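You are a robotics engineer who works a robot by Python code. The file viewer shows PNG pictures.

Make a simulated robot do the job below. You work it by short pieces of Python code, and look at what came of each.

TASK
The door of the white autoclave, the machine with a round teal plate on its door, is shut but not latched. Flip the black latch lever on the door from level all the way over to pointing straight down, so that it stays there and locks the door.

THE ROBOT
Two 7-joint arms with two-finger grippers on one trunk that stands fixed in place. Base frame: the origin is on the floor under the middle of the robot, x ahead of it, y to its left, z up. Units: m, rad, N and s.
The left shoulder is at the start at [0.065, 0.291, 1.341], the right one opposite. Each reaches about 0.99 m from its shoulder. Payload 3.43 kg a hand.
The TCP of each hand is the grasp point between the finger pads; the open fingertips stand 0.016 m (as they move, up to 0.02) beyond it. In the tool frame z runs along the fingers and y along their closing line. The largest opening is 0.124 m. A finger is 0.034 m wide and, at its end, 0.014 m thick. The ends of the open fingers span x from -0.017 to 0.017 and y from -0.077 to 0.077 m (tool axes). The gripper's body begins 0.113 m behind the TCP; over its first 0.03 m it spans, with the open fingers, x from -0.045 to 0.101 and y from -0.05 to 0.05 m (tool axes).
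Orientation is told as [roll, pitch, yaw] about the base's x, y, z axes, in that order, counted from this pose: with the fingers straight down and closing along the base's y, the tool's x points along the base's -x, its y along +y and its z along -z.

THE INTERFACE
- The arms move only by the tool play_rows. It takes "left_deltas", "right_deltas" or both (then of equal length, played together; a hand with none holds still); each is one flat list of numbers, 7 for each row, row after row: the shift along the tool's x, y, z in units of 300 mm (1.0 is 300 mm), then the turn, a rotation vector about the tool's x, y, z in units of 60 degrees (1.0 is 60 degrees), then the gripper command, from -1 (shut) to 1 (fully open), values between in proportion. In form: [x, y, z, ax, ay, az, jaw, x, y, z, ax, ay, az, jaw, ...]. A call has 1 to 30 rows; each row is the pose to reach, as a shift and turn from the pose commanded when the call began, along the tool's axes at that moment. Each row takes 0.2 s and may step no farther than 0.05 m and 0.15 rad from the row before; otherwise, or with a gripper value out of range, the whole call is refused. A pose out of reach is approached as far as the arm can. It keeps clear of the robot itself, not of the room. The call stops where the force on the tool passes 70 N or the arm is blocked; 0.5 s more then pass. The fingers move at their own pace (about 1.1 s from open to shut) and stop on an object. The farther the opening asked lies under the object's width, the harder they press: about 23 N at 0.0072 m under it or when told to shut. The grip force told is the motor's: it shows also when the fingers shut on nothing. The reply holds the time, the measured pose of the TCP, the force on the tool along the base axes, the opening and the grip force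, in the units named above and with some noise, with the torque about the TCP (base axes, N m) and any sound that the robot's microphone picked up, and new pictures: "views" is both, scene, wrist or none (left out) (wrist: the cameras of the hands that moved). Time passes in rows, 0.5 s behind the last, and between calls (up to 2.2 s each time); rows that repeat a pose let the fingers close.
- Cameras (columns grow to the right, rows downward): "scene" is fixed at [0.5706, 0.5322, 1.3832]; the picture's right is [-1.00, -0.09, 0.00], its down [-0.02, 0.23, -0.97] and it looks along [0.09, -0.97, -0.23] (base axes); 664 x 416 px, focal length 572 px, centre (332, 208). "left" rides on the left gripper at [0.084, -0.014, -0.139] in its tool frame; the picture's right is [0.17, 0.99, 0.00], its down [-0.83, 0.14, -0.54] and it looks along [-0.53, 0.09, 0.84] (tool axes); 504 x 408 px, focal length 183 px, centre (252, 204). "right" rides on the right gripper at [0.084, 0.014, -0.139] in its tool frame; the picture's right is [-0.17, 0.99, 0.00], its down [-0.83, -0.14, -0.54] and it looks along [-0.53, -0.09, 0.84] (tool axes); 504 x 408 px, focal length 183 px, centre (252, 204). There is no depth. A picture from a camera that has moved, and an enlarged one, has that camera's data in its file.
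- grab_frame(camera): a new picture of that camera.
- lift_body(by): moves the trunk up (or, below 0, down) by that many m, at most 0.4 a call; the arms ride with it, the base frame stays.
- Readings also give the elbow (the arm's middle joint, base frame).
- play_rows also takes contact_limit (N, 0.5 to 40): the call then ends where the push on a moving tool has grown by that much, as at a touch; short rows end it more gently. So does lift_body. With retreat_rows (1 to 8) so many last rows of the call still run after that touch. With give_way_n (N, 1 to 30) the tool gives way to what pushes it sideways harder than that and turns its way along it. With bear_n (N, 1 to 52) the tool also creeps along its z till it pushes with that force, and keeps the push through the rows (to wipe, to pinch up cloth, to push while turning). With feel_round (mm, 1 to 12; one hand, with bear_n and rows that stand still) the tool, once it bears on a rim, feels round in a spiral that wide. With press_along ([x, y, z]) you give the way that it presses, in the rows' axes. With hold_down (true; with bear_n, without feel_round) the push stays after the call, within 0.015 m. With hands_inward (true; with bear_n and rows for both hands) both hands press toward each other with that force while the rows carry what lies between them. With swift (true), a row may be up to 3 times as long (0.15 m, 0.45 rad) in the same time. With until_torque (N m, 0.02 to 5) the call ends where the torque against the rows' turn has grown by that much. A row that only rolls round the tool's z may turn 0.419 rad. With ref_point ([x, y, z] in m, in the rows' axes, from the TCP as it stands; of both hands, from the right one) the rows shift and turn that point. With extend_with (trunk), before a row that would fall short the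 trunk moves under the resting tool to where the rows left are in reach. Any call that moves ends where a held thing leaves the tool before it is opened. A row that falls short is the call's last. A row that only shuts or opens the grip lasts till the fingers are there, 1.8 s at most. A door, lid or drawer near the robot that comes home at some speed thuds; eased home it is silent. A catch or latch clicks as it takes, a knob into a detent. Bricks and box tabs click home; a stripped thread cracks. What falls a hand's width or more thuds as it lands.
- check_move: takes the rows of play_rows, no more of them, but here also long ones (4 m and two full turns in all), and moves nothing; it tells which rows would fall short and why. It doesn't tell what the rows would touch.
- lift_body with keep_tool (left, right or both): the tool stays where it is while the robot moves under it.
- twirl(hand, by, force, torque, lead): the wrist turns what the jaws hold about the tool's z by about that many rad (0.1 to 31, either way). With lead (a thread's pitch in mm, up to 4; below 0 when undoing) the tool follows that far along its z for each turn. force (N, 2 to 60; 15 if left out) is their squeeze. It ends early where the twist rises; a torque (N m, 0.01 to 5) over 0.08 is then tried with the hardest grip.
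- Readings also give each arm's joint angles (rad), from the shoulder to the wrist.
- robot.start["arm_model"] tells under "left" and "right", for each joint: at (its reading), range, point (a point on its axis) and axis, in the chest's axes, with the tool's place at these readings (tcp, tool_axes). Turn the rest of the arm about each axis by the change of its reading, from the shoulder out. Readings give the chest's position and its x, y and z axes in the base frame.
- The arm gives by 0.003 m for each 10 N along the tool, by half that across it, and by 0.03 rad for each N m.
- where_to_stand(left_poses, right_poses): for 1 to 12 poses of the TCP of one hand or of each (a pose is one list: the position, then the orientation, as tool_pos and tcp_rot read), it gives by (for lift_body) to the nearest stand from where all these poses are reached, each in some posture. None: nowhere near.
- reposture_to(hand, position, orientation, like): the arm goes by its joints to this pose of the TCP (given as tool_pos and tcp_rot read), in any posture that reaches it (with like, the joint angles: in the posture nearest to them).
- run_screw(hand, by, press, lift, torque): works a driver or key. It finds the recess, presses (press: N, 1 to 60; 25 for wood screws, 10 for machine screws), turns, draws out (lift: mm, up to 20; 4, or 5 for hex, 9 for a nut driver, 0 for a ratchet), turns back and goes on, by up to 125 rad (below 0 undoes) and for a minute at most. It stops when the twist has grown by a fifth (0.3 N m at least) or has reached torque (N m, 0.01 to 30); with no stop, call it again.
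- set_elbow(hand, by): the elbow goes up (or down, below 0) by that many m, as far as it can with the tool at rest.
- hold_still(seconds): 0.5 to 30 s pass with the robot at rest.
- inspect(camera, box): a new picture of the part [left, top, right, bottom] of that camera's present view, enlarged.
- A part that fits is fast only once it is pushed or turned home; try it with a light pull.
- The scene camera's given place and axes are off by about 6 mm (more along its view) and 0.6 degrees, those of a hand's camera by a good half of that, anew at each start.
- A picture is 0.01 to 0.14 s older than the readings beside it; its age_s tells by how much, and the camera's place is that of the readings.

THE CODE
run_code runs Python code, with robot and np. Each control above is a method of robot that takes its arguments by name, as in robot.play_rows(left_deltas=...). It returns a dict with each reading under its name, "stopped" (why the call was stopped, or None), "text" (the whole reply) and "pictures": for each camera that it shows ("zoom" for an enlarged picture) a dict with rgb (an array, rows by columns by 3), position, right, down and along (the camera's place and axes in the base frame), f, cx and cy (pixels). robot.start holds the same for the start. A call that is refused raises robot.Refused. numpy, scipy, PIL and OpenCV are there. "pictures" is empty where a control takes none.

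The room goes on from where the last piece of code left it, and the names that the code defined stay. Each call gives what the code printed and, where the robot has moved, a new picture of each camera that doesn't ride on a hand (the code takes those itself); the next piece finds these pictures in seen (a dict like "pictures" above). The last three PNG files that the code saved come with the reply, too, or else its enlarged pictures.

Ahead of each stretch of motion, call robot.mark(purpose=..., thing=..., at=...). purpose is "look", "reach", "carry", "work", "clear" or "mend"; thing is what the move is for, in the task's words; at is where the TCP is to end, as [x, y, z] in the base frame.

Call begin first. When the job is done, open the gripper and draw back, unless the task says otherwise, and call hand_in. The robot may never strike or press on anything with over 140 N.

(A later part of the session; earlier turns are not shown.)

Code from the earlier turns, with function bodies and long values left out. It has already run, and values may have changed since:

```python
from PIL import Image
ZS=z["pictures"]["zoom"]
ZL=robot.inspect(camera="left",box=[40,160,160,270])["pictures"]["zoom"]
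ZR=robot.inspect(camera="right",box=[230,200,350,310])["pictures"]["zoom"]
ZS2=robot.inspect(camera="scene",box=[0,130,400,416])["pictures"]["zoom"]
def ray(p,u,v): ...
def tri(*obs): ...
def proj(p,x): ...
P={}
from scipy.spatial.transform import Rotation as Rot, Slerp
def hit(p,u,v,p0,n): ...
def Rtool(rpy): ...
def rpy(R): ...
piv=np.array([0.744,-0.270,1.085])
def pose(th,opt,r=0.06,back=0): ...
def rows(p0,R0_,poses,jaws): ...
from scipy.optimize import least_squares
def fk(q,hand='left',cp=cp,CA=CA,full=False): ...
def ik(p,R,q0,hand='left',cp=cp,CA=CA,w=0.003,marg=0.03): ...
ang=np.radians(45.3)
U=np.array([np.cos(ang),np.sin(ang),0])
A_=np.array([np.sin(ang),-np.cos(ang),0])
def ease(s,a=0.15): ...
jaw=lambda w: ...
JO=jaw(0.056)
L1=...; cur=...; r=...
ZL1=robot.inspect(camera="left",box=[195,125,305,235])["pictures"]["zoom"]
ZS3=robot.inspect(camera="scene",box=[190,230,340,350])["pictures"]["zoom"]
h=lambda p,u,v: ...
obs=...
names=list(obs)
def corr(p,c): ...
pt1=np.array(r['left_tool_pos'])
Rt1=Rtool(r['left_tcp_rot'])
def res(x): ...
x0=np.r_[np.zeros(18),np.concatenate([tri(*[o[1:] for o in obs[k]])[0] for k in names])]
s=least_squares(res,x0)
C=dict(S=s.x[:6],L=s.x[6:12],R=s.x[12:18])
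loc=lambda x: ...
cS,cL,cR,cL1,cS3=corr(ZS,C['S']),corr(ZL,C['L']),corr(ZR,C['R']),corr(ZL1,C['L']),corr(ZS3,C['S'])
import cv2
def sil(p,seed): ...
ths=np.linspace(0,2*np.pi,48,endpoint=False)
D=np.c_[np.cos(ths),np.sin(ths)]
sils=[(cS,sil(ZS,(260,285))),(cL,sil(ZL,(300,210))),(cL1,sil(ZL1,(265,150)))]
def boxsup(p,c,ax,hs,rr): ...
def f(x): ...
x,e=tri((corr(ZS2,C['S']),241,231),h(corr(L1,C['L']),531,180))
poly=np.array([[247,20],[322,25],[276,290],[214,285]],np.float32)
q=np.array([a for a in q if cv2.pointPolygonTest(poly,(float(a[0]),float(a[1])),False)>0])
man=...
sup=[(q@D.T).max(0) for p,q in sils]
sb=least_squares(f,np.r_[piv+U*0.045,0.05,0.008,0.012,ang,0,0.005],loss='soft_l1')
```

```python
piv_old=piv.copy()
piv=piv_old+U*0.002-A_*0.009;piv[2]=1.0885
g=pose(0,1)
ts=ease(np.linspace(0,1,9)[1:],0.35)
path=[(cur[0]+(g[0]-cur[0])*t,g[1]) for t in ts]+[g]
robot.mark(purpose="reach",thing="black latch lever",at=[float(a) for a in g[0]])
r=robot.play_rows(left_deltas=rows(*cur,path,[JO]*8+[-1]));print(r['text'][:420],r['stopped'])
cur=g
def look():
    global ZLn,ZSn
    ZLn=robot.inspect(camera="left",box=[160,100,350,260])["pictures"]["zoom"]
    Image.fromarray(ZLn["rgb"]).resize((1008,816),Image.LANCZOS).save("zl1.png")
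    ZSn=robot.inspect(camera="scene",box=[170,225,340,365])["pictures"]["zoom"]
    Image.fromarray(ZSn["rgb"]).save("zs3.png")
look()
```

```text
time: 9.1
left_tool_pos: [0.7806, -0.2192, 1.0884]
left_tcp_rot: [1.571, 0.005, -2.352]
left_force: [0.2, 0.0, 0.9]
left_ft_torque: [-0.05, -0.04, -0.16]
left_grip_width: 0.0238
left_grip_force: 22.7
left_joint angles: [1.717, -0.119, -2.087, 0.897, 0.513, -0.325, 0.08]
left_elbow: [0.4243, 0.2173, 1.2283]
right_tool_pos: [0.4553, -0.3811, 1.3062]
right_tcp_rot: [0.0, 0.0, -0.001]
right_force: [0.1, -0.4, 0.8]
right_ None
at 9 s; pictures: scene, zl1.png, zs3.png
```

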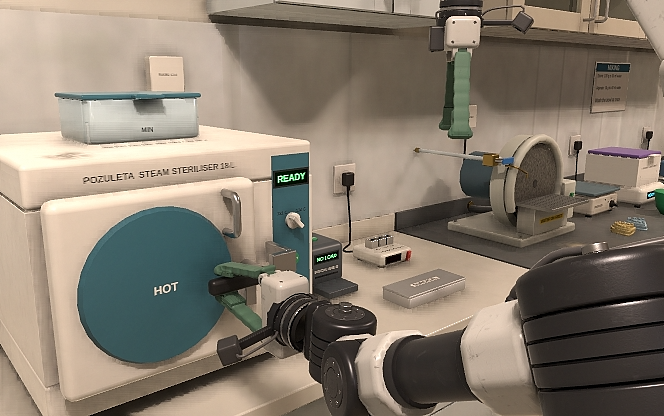

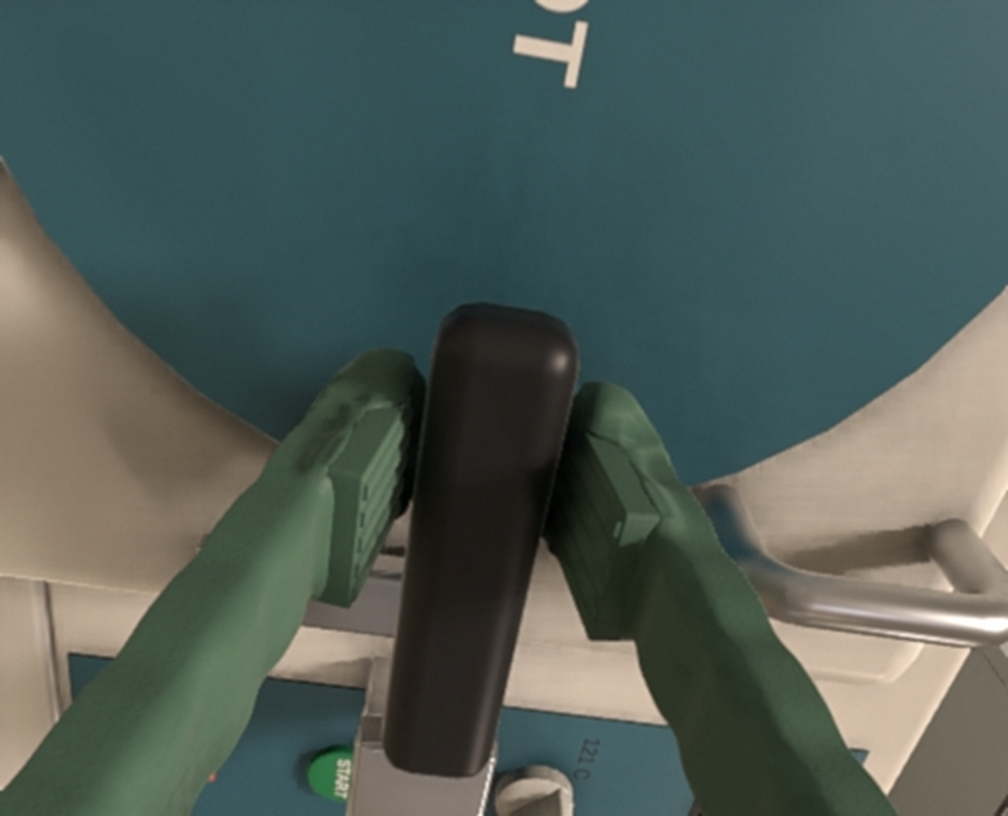

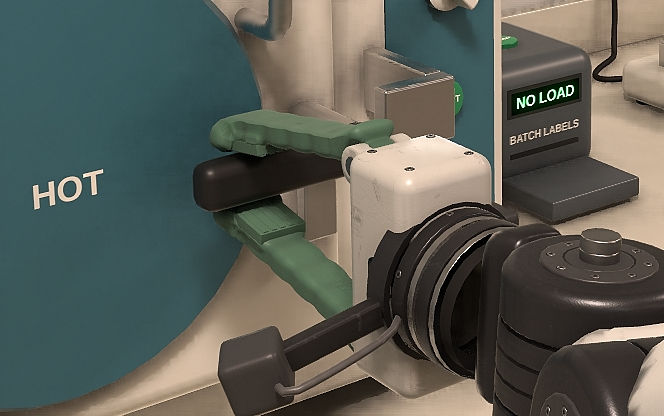

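```python
RR=0.0565
piv=g[0]-U*RR
ts=ease(np.linspace(0,1,16)[1:],0.2)
path=[pose(np.radians(90)*t,1,r=RR) for t in ts]
rw=rows(*cur,path,[-1]*len(path))
c=robot.check_move(left_deltas=rw)['text'];print(c)
if c.startswith('every'):
    robot.mark(purpose="work",thing="black latch lever",at=[float(a) for a in path[-1][0]])
    r=robot.play_rows(left_deltas=rw,contact_limit=30);print(r['text'],r['stopped'])
    print(path[-1][0],rpy(path[-1][1]))
    look()
```

```text
every row is in reach
time: 13.4
left_tool_pos: [0.7399, -0.2602, 1.0287]
left_tcp_rot: [1.181, -1.56, -1.966]
left_force: [-3.2, -0.2, 0.4]
left_ft_torque: [0.29, -0.29, 0.03]
left_grip_width: 0.0238
left_grip_force: 22.8
left_joint angles: [1.342, -0.188, -1.503, 0.808, 0.387, -0.077, 0.993]
left_elbow: [0.364, 0.1879, 1.1219]
right_tool_pos: [0.4548, -0.3815, 1.3063]
right_tcp_rot: [0.0, 0.0, -0.001]
right_force: [-0.9, -0.2, 0.4]
right_ft_torque: [0.04, -0.05, 0.0]
right_grip_width: 0.1242
right_grip_force: 0.1
right_joint angles: [0.084, 2.478, 0.639, 1.936, -1.304, 0.819, 2.501]
right_elbow: [0.1895, -0.5129, 1.6326]
left joints allow a turn about the tool's z of: [5.061, -0.524]
trunk travel left (down, up): [-0.493, 0.098]
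chest position: [0.0462, -0.0014, 1.3498]
chest axes: [[0.9178, 0.0001, -0.3971], [0.0, 1.0, 0.0002], [0.3971, -0.0002, 0.9178]] None
[ 0.7415 -0.2598  1.032 ] [-0.7802 -1.5708  0.    ]
at 13 s; pictures: scene, zl1.png, zs3.png
```

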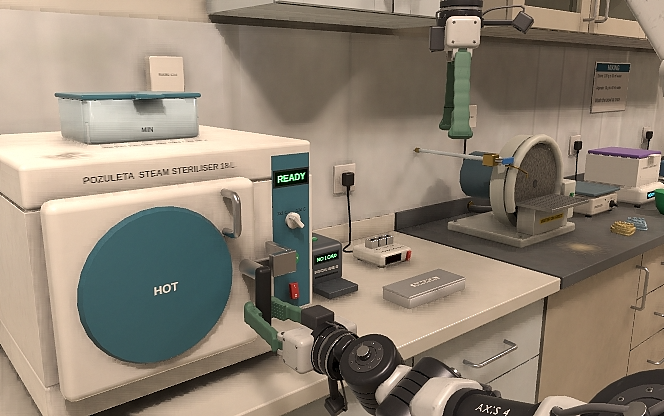

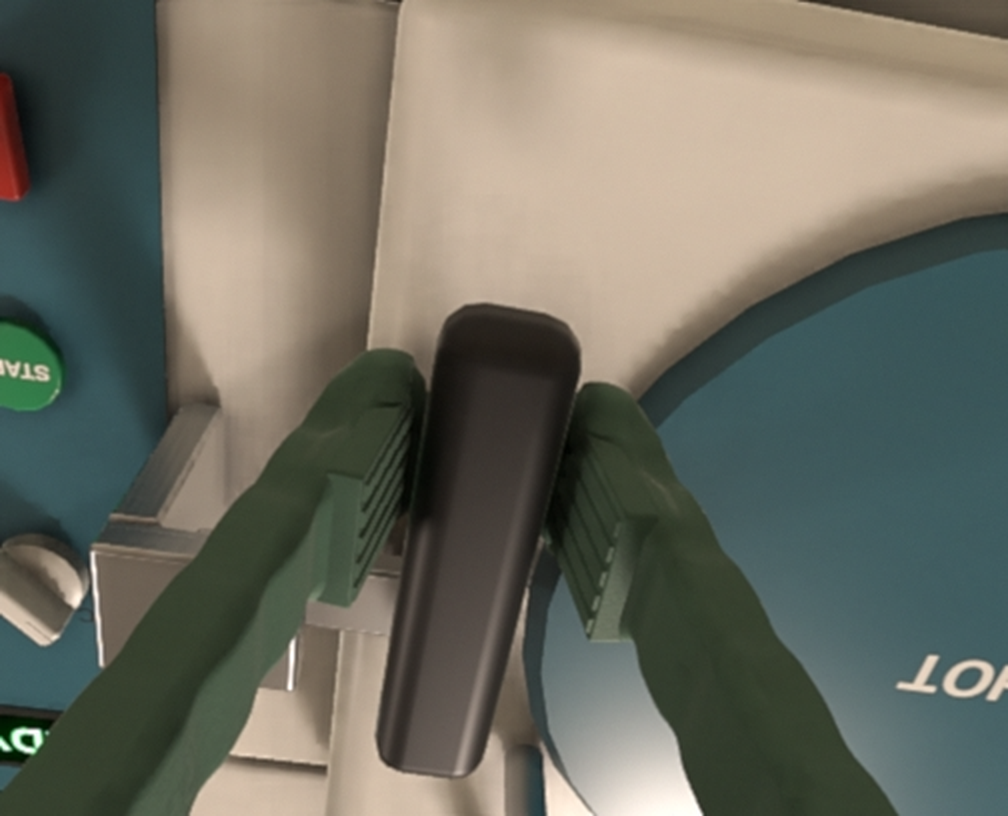

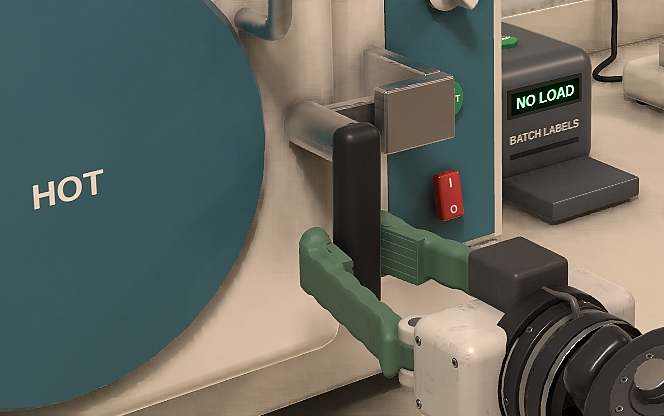

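```python
def lever_angle():
    p=robot.inspect(camera="scene",box=[225,250,305,330])["pictures"]["zoom"]
    Image.fromarray(p['rgb']).save('zs4.png')
    return p
p=lever_angle()
im=p['rgb'].astype(float).mean(2)
for v in range(110,340,20): 
    xs=np.nonzero(im[v,270:400]<62)[0]+270
    print(v,xs.min() if len(xs) else None,xs.max() if len(xs) else None)
cp_=corr(p,C['S'])
for dz in (0,-0.03,-0.06,-0.085): print(proj(cp_,piv+[0,0,dz]),proj(p,piv+[0,0,dz]))
cw=corr(ZLn,C['L'])
for nm,a,b,d in (('lever',(507,370),(429,745),0),('door edge',(398,20),(369,340),0.05),('panel edge',(157,10),(167,400),0.094)):
    A=hit(*h(cw,*a),piv+A_*d,A_);B=hit(*h(cw,*b),piv+A_*d,A_);print(nm,np.degrees(np.arctan2(-(A-B)[2],(A-B)@U)))
print(Rtool(r['left_tcp_rot']).T@U)
```

```text
110 281 366
130 279 364
150 270 399
170 282 399
190 282 379
210 282 379
230 282 379
250 282 398
270 281 371
290 282 394
310 275 399
330 298 395
[312.1738 134.2098] [341.0274 141.9257]
[314.4932 232.8503] [343.7412 240.2833]
[316.7753 329.9031] [346.4119 337.0804]
[318.6492 409.5953] [348.6053 416.5792]
lever 88.35392514921695
door edge 89.92728012399702
panel edge 89.5293825995052
[ 0.01    0.9999 -0.0048]
at 13 s; pictures: zs4.png
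```

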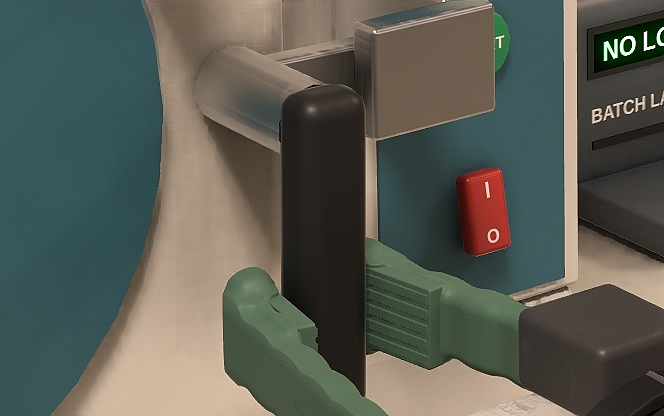

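```python
cur=path[-1]
path=[pose(np.radians(a),1,r=RR) for a in (91.3,92.5)]
robot.mark(purpose="work",thing="black latch lever",at=[float(a) for a in path[-1][0]])
r=robot.play_rows(left_deltas=rows(*cur,path,[-1]*2),contact_limit=15);print(r['text'][:260],r['stopped'],[l for l in r['text'].split('\n') if 'sound' in l or 'click' in l])
cur=path[-1]
look();p=lever_angle()
```

```text
time: 14.2
left_tool_pos: [0.7386, -0.2604, 1.0292]
left_tcp_rot: [-1.504, -1.548, 0.723]
left_force: [-0.9, 0.4, -0.2]
left_ft_torque: [0.57, -0.43, 0.08]
left_grip_width: 0.0244
left_grip_force: 22.5
left_joint angles: [1.333, -0.192, -1.489, 0.812, 0.387, - None []
at 14 s; pictures: scene, zl1.png, zs3.png, zs4.png
```

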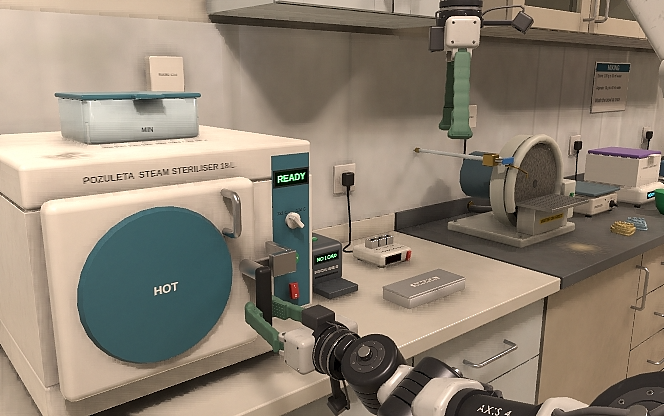

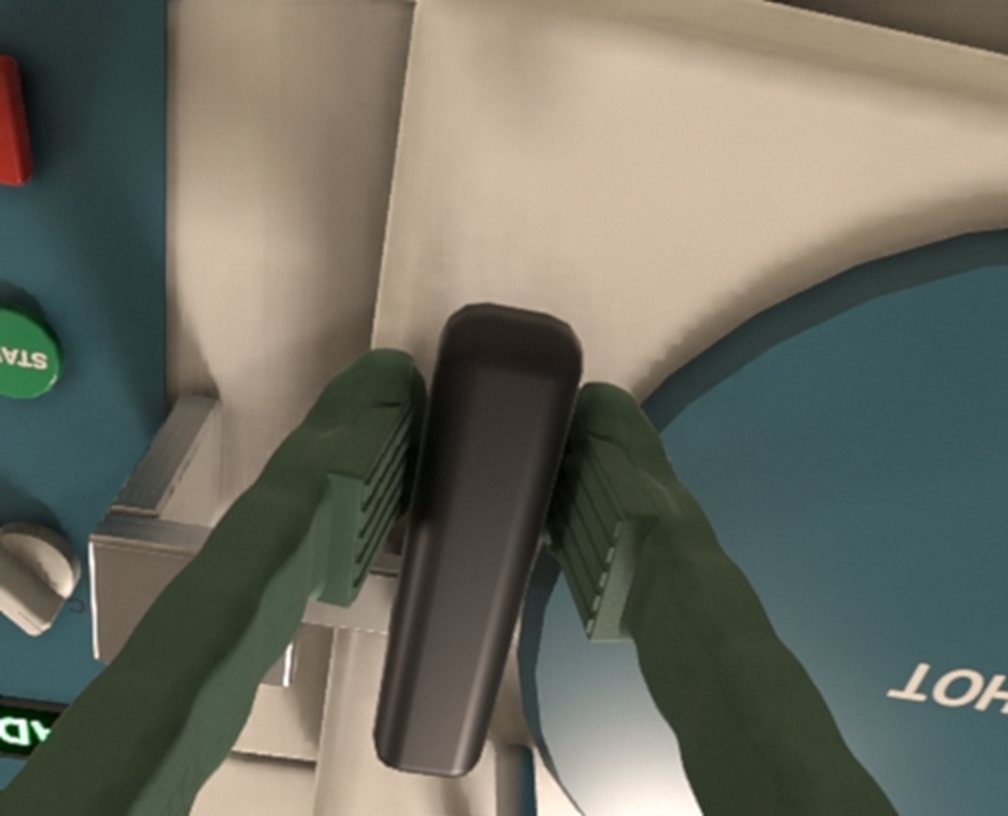

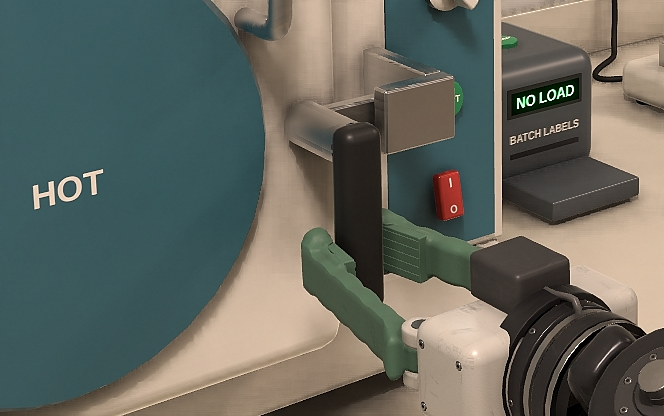

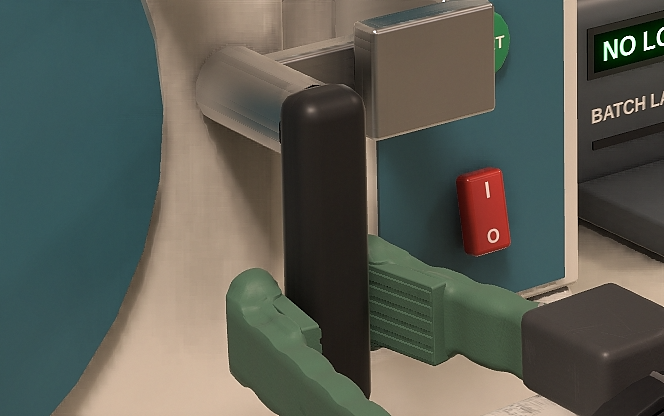

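```python
cw=corr(ZLn,C['L'])
for nm,a,b,d in (('lever',(510,370),(426,745),0),('door edge',(413,20),(373,340),0.05),('panel edge',(166,10),(165,400),0.094)):
    A=hit(*h(cw,*a),piv+A_*d,A_);B=hit(*h(cw,*b),piv+A_*d,A_);print(nm,np.degrees(np.arctan2(-(A-B)[2],(A-B)@U)))
print(r['text'])
end=(cur[0]-A_*0.14,cur[1])
print(robot.check_move(left_deltas=rows(*cur,[end],[JO]))['text'])
```

```text
lever 89.47823919583722
door edge 90.06807348385323
panel edge 89.83081407801798
time: 14.2
left_tool_pos: [0.7386, -0.2604, 1.0292]
left_tcp_rot: [-1.504, -1.548, 0.723]
left_force: [-0.9, 0.4, -0.2]
left_ft_torque: [0.57, -0.43, 0.08]
left_grip_width: 0.0244
left_grip_force: 22.5
left_joint angles: [1.333, -0.192, -1.489, 0.812, 0.387, -0.079, 1.005]
left_elbow: [0.3659, 0.1864, 1.12]
right_tool_pos: [0.4554, -0.3814, 1.3061]
right_tcp_rot: [0.0, 0.0, -0.001]
right_force: [-0.3, 0.4, 0.9]
right_ft_torque: [0.0, 0.01, -0.02]
right_grip_width: 0.1242
right_grip_force: 0.0
right_joint angles: [0.084, 2.478, 0.639, 1.936, -1.304, 0.819, 2.501]
right_elbow: [0.1895, -0.5129, 1.6326]
left joints allow a turn about the tool's z of: [5.061, -0.349]
trunk travel left (down, up): [-0.493, 0.098]
chest position: [0.0468, -0.0013, 1.3497]
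chest axes: [[0.9176, 0.0001, -0.3975], [0.0, 1.0, 0.0001], [0.3975, -0.0001, 0.9176]]
every row is in reach
at 14 s; pictures: scene
```

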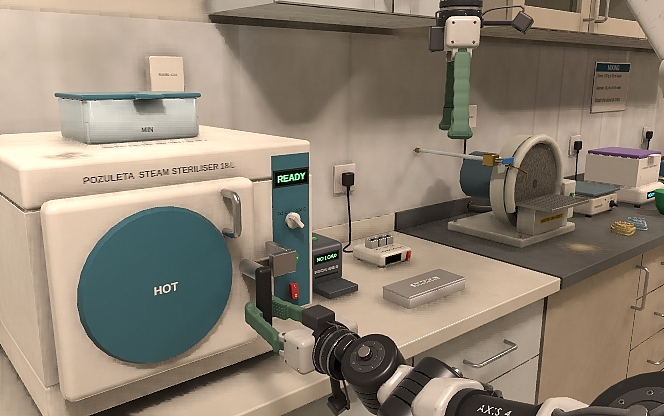

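```python
ts=ease(np.linspace(0,1,8)[1:],0.35)
path=[cur]+[(cur[0]+(end[0]-cur[0])*t,cur[1]) for t in ts]
robot.mark(purpose="clear",thing="black latch lever",at=[float(a) for a in end[0]])
r=robot.play_rows(left_deltas=rows(*cur,path,[JO]+[min(1,JO+(1-JO)*t) for t in ts]));print(r['text'],r['stopped'])
cur=end
look();p=lever_angle()
```

```text
time: 16.7
left_tool_pos: [0.6392, -0.163, 1.0305]
left_tcp_rot: [-1.577, -1.529, 0.8]
left_force: [0.4, -0.8, -0.4]
left_ft_torque: [0.01, 0.04, 0.0]
left_grip_width: 0.1239
left_grip_force: 0.0
left_joint angles: [1.229, 0.192, -1.555, 1.503, 0.525, -0.328, 0.841]
left_elbow: [0.3456, 0.3324, 1.0817]
right_tool_pos: [0.4552, -0.3811, 1.3062]
right_tcp_rot: [0.0, 0.0, -0.001]
right_force: [0.7, 0.6, -0.5]
right_ft_torque: [0.01, 0.0, -0.01]
right_grip_width: 0.1242
right_grip_force: 0.0
right_joint angles: [0.086, 2.478, 0.639, 1.936, -1.306, 0.82, 2.501]
right_elbow: [0.1905, -0.5125, 1.6326]
left joints allow a turn about the tool's z of: [4.538, -2.793]
trunk travel left (down, up): [-0.493, 0.098]
chest position: [0.0461, 0.001, 1.3484]
chest axes: [[0.9172, 0.0, -0.3985], [-0.0001, 1.0, -0.0001], [0.3985, 0.0001, 0.9172]] None
at 17 s; pictures: scene, zl1.png, zs3.png, zs4.png
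```

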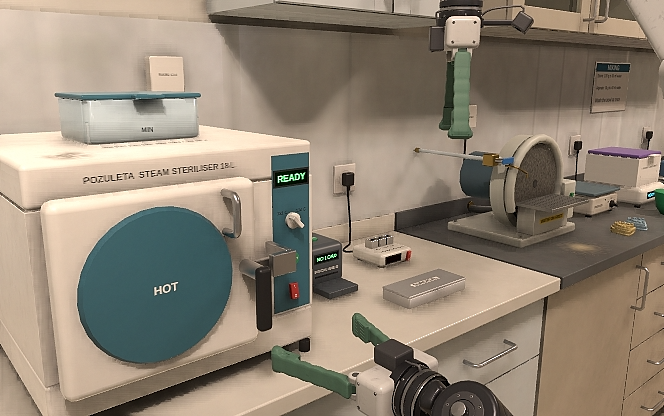

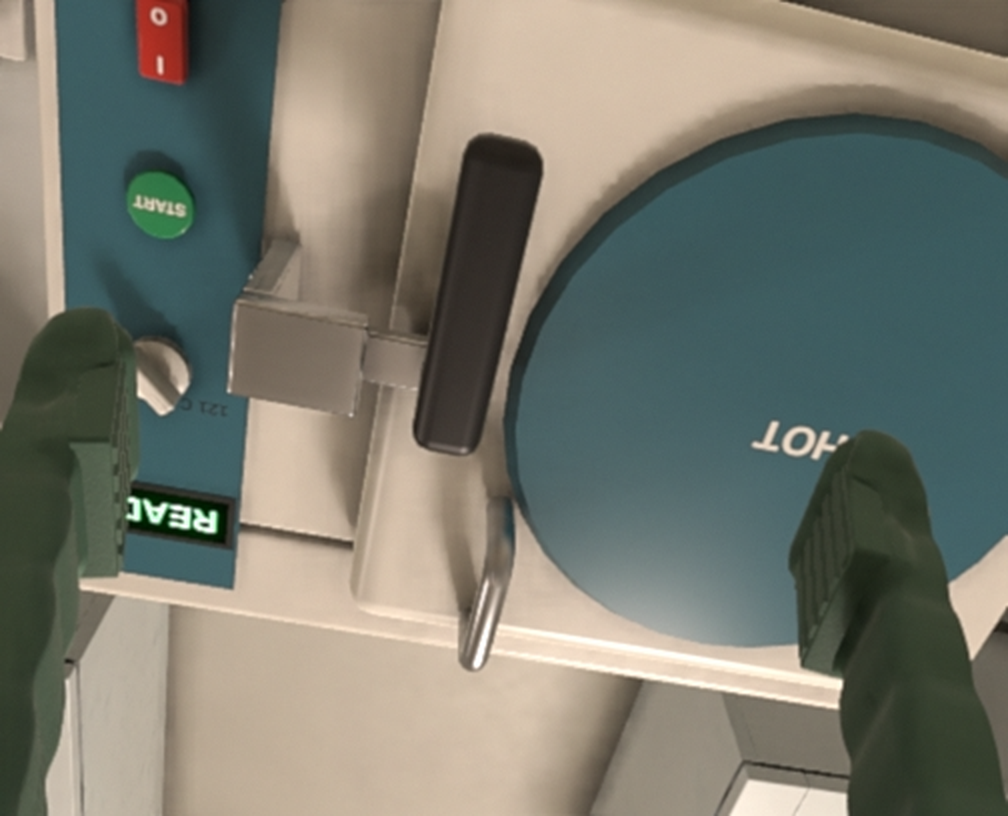

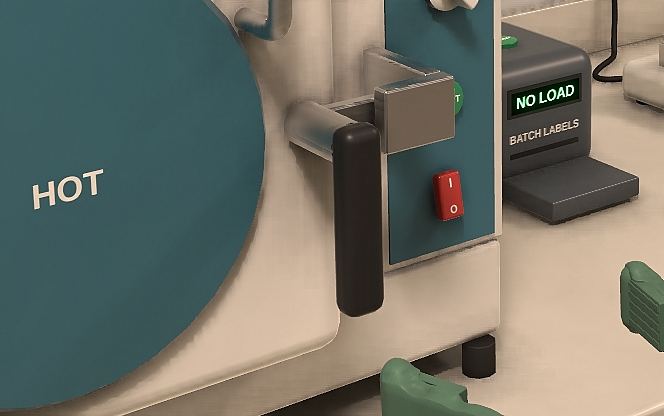

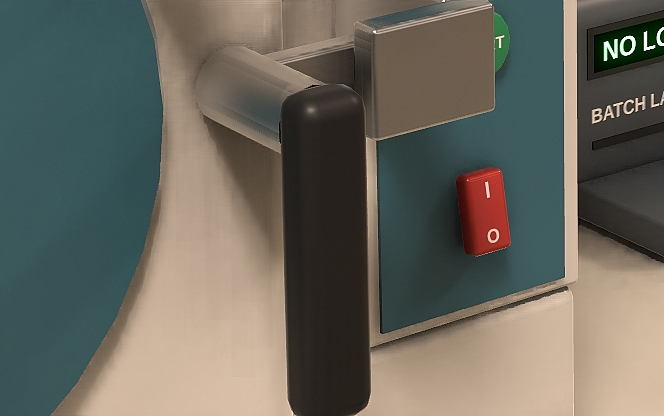

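Request:
hand_in()

```text
Handed in.
```

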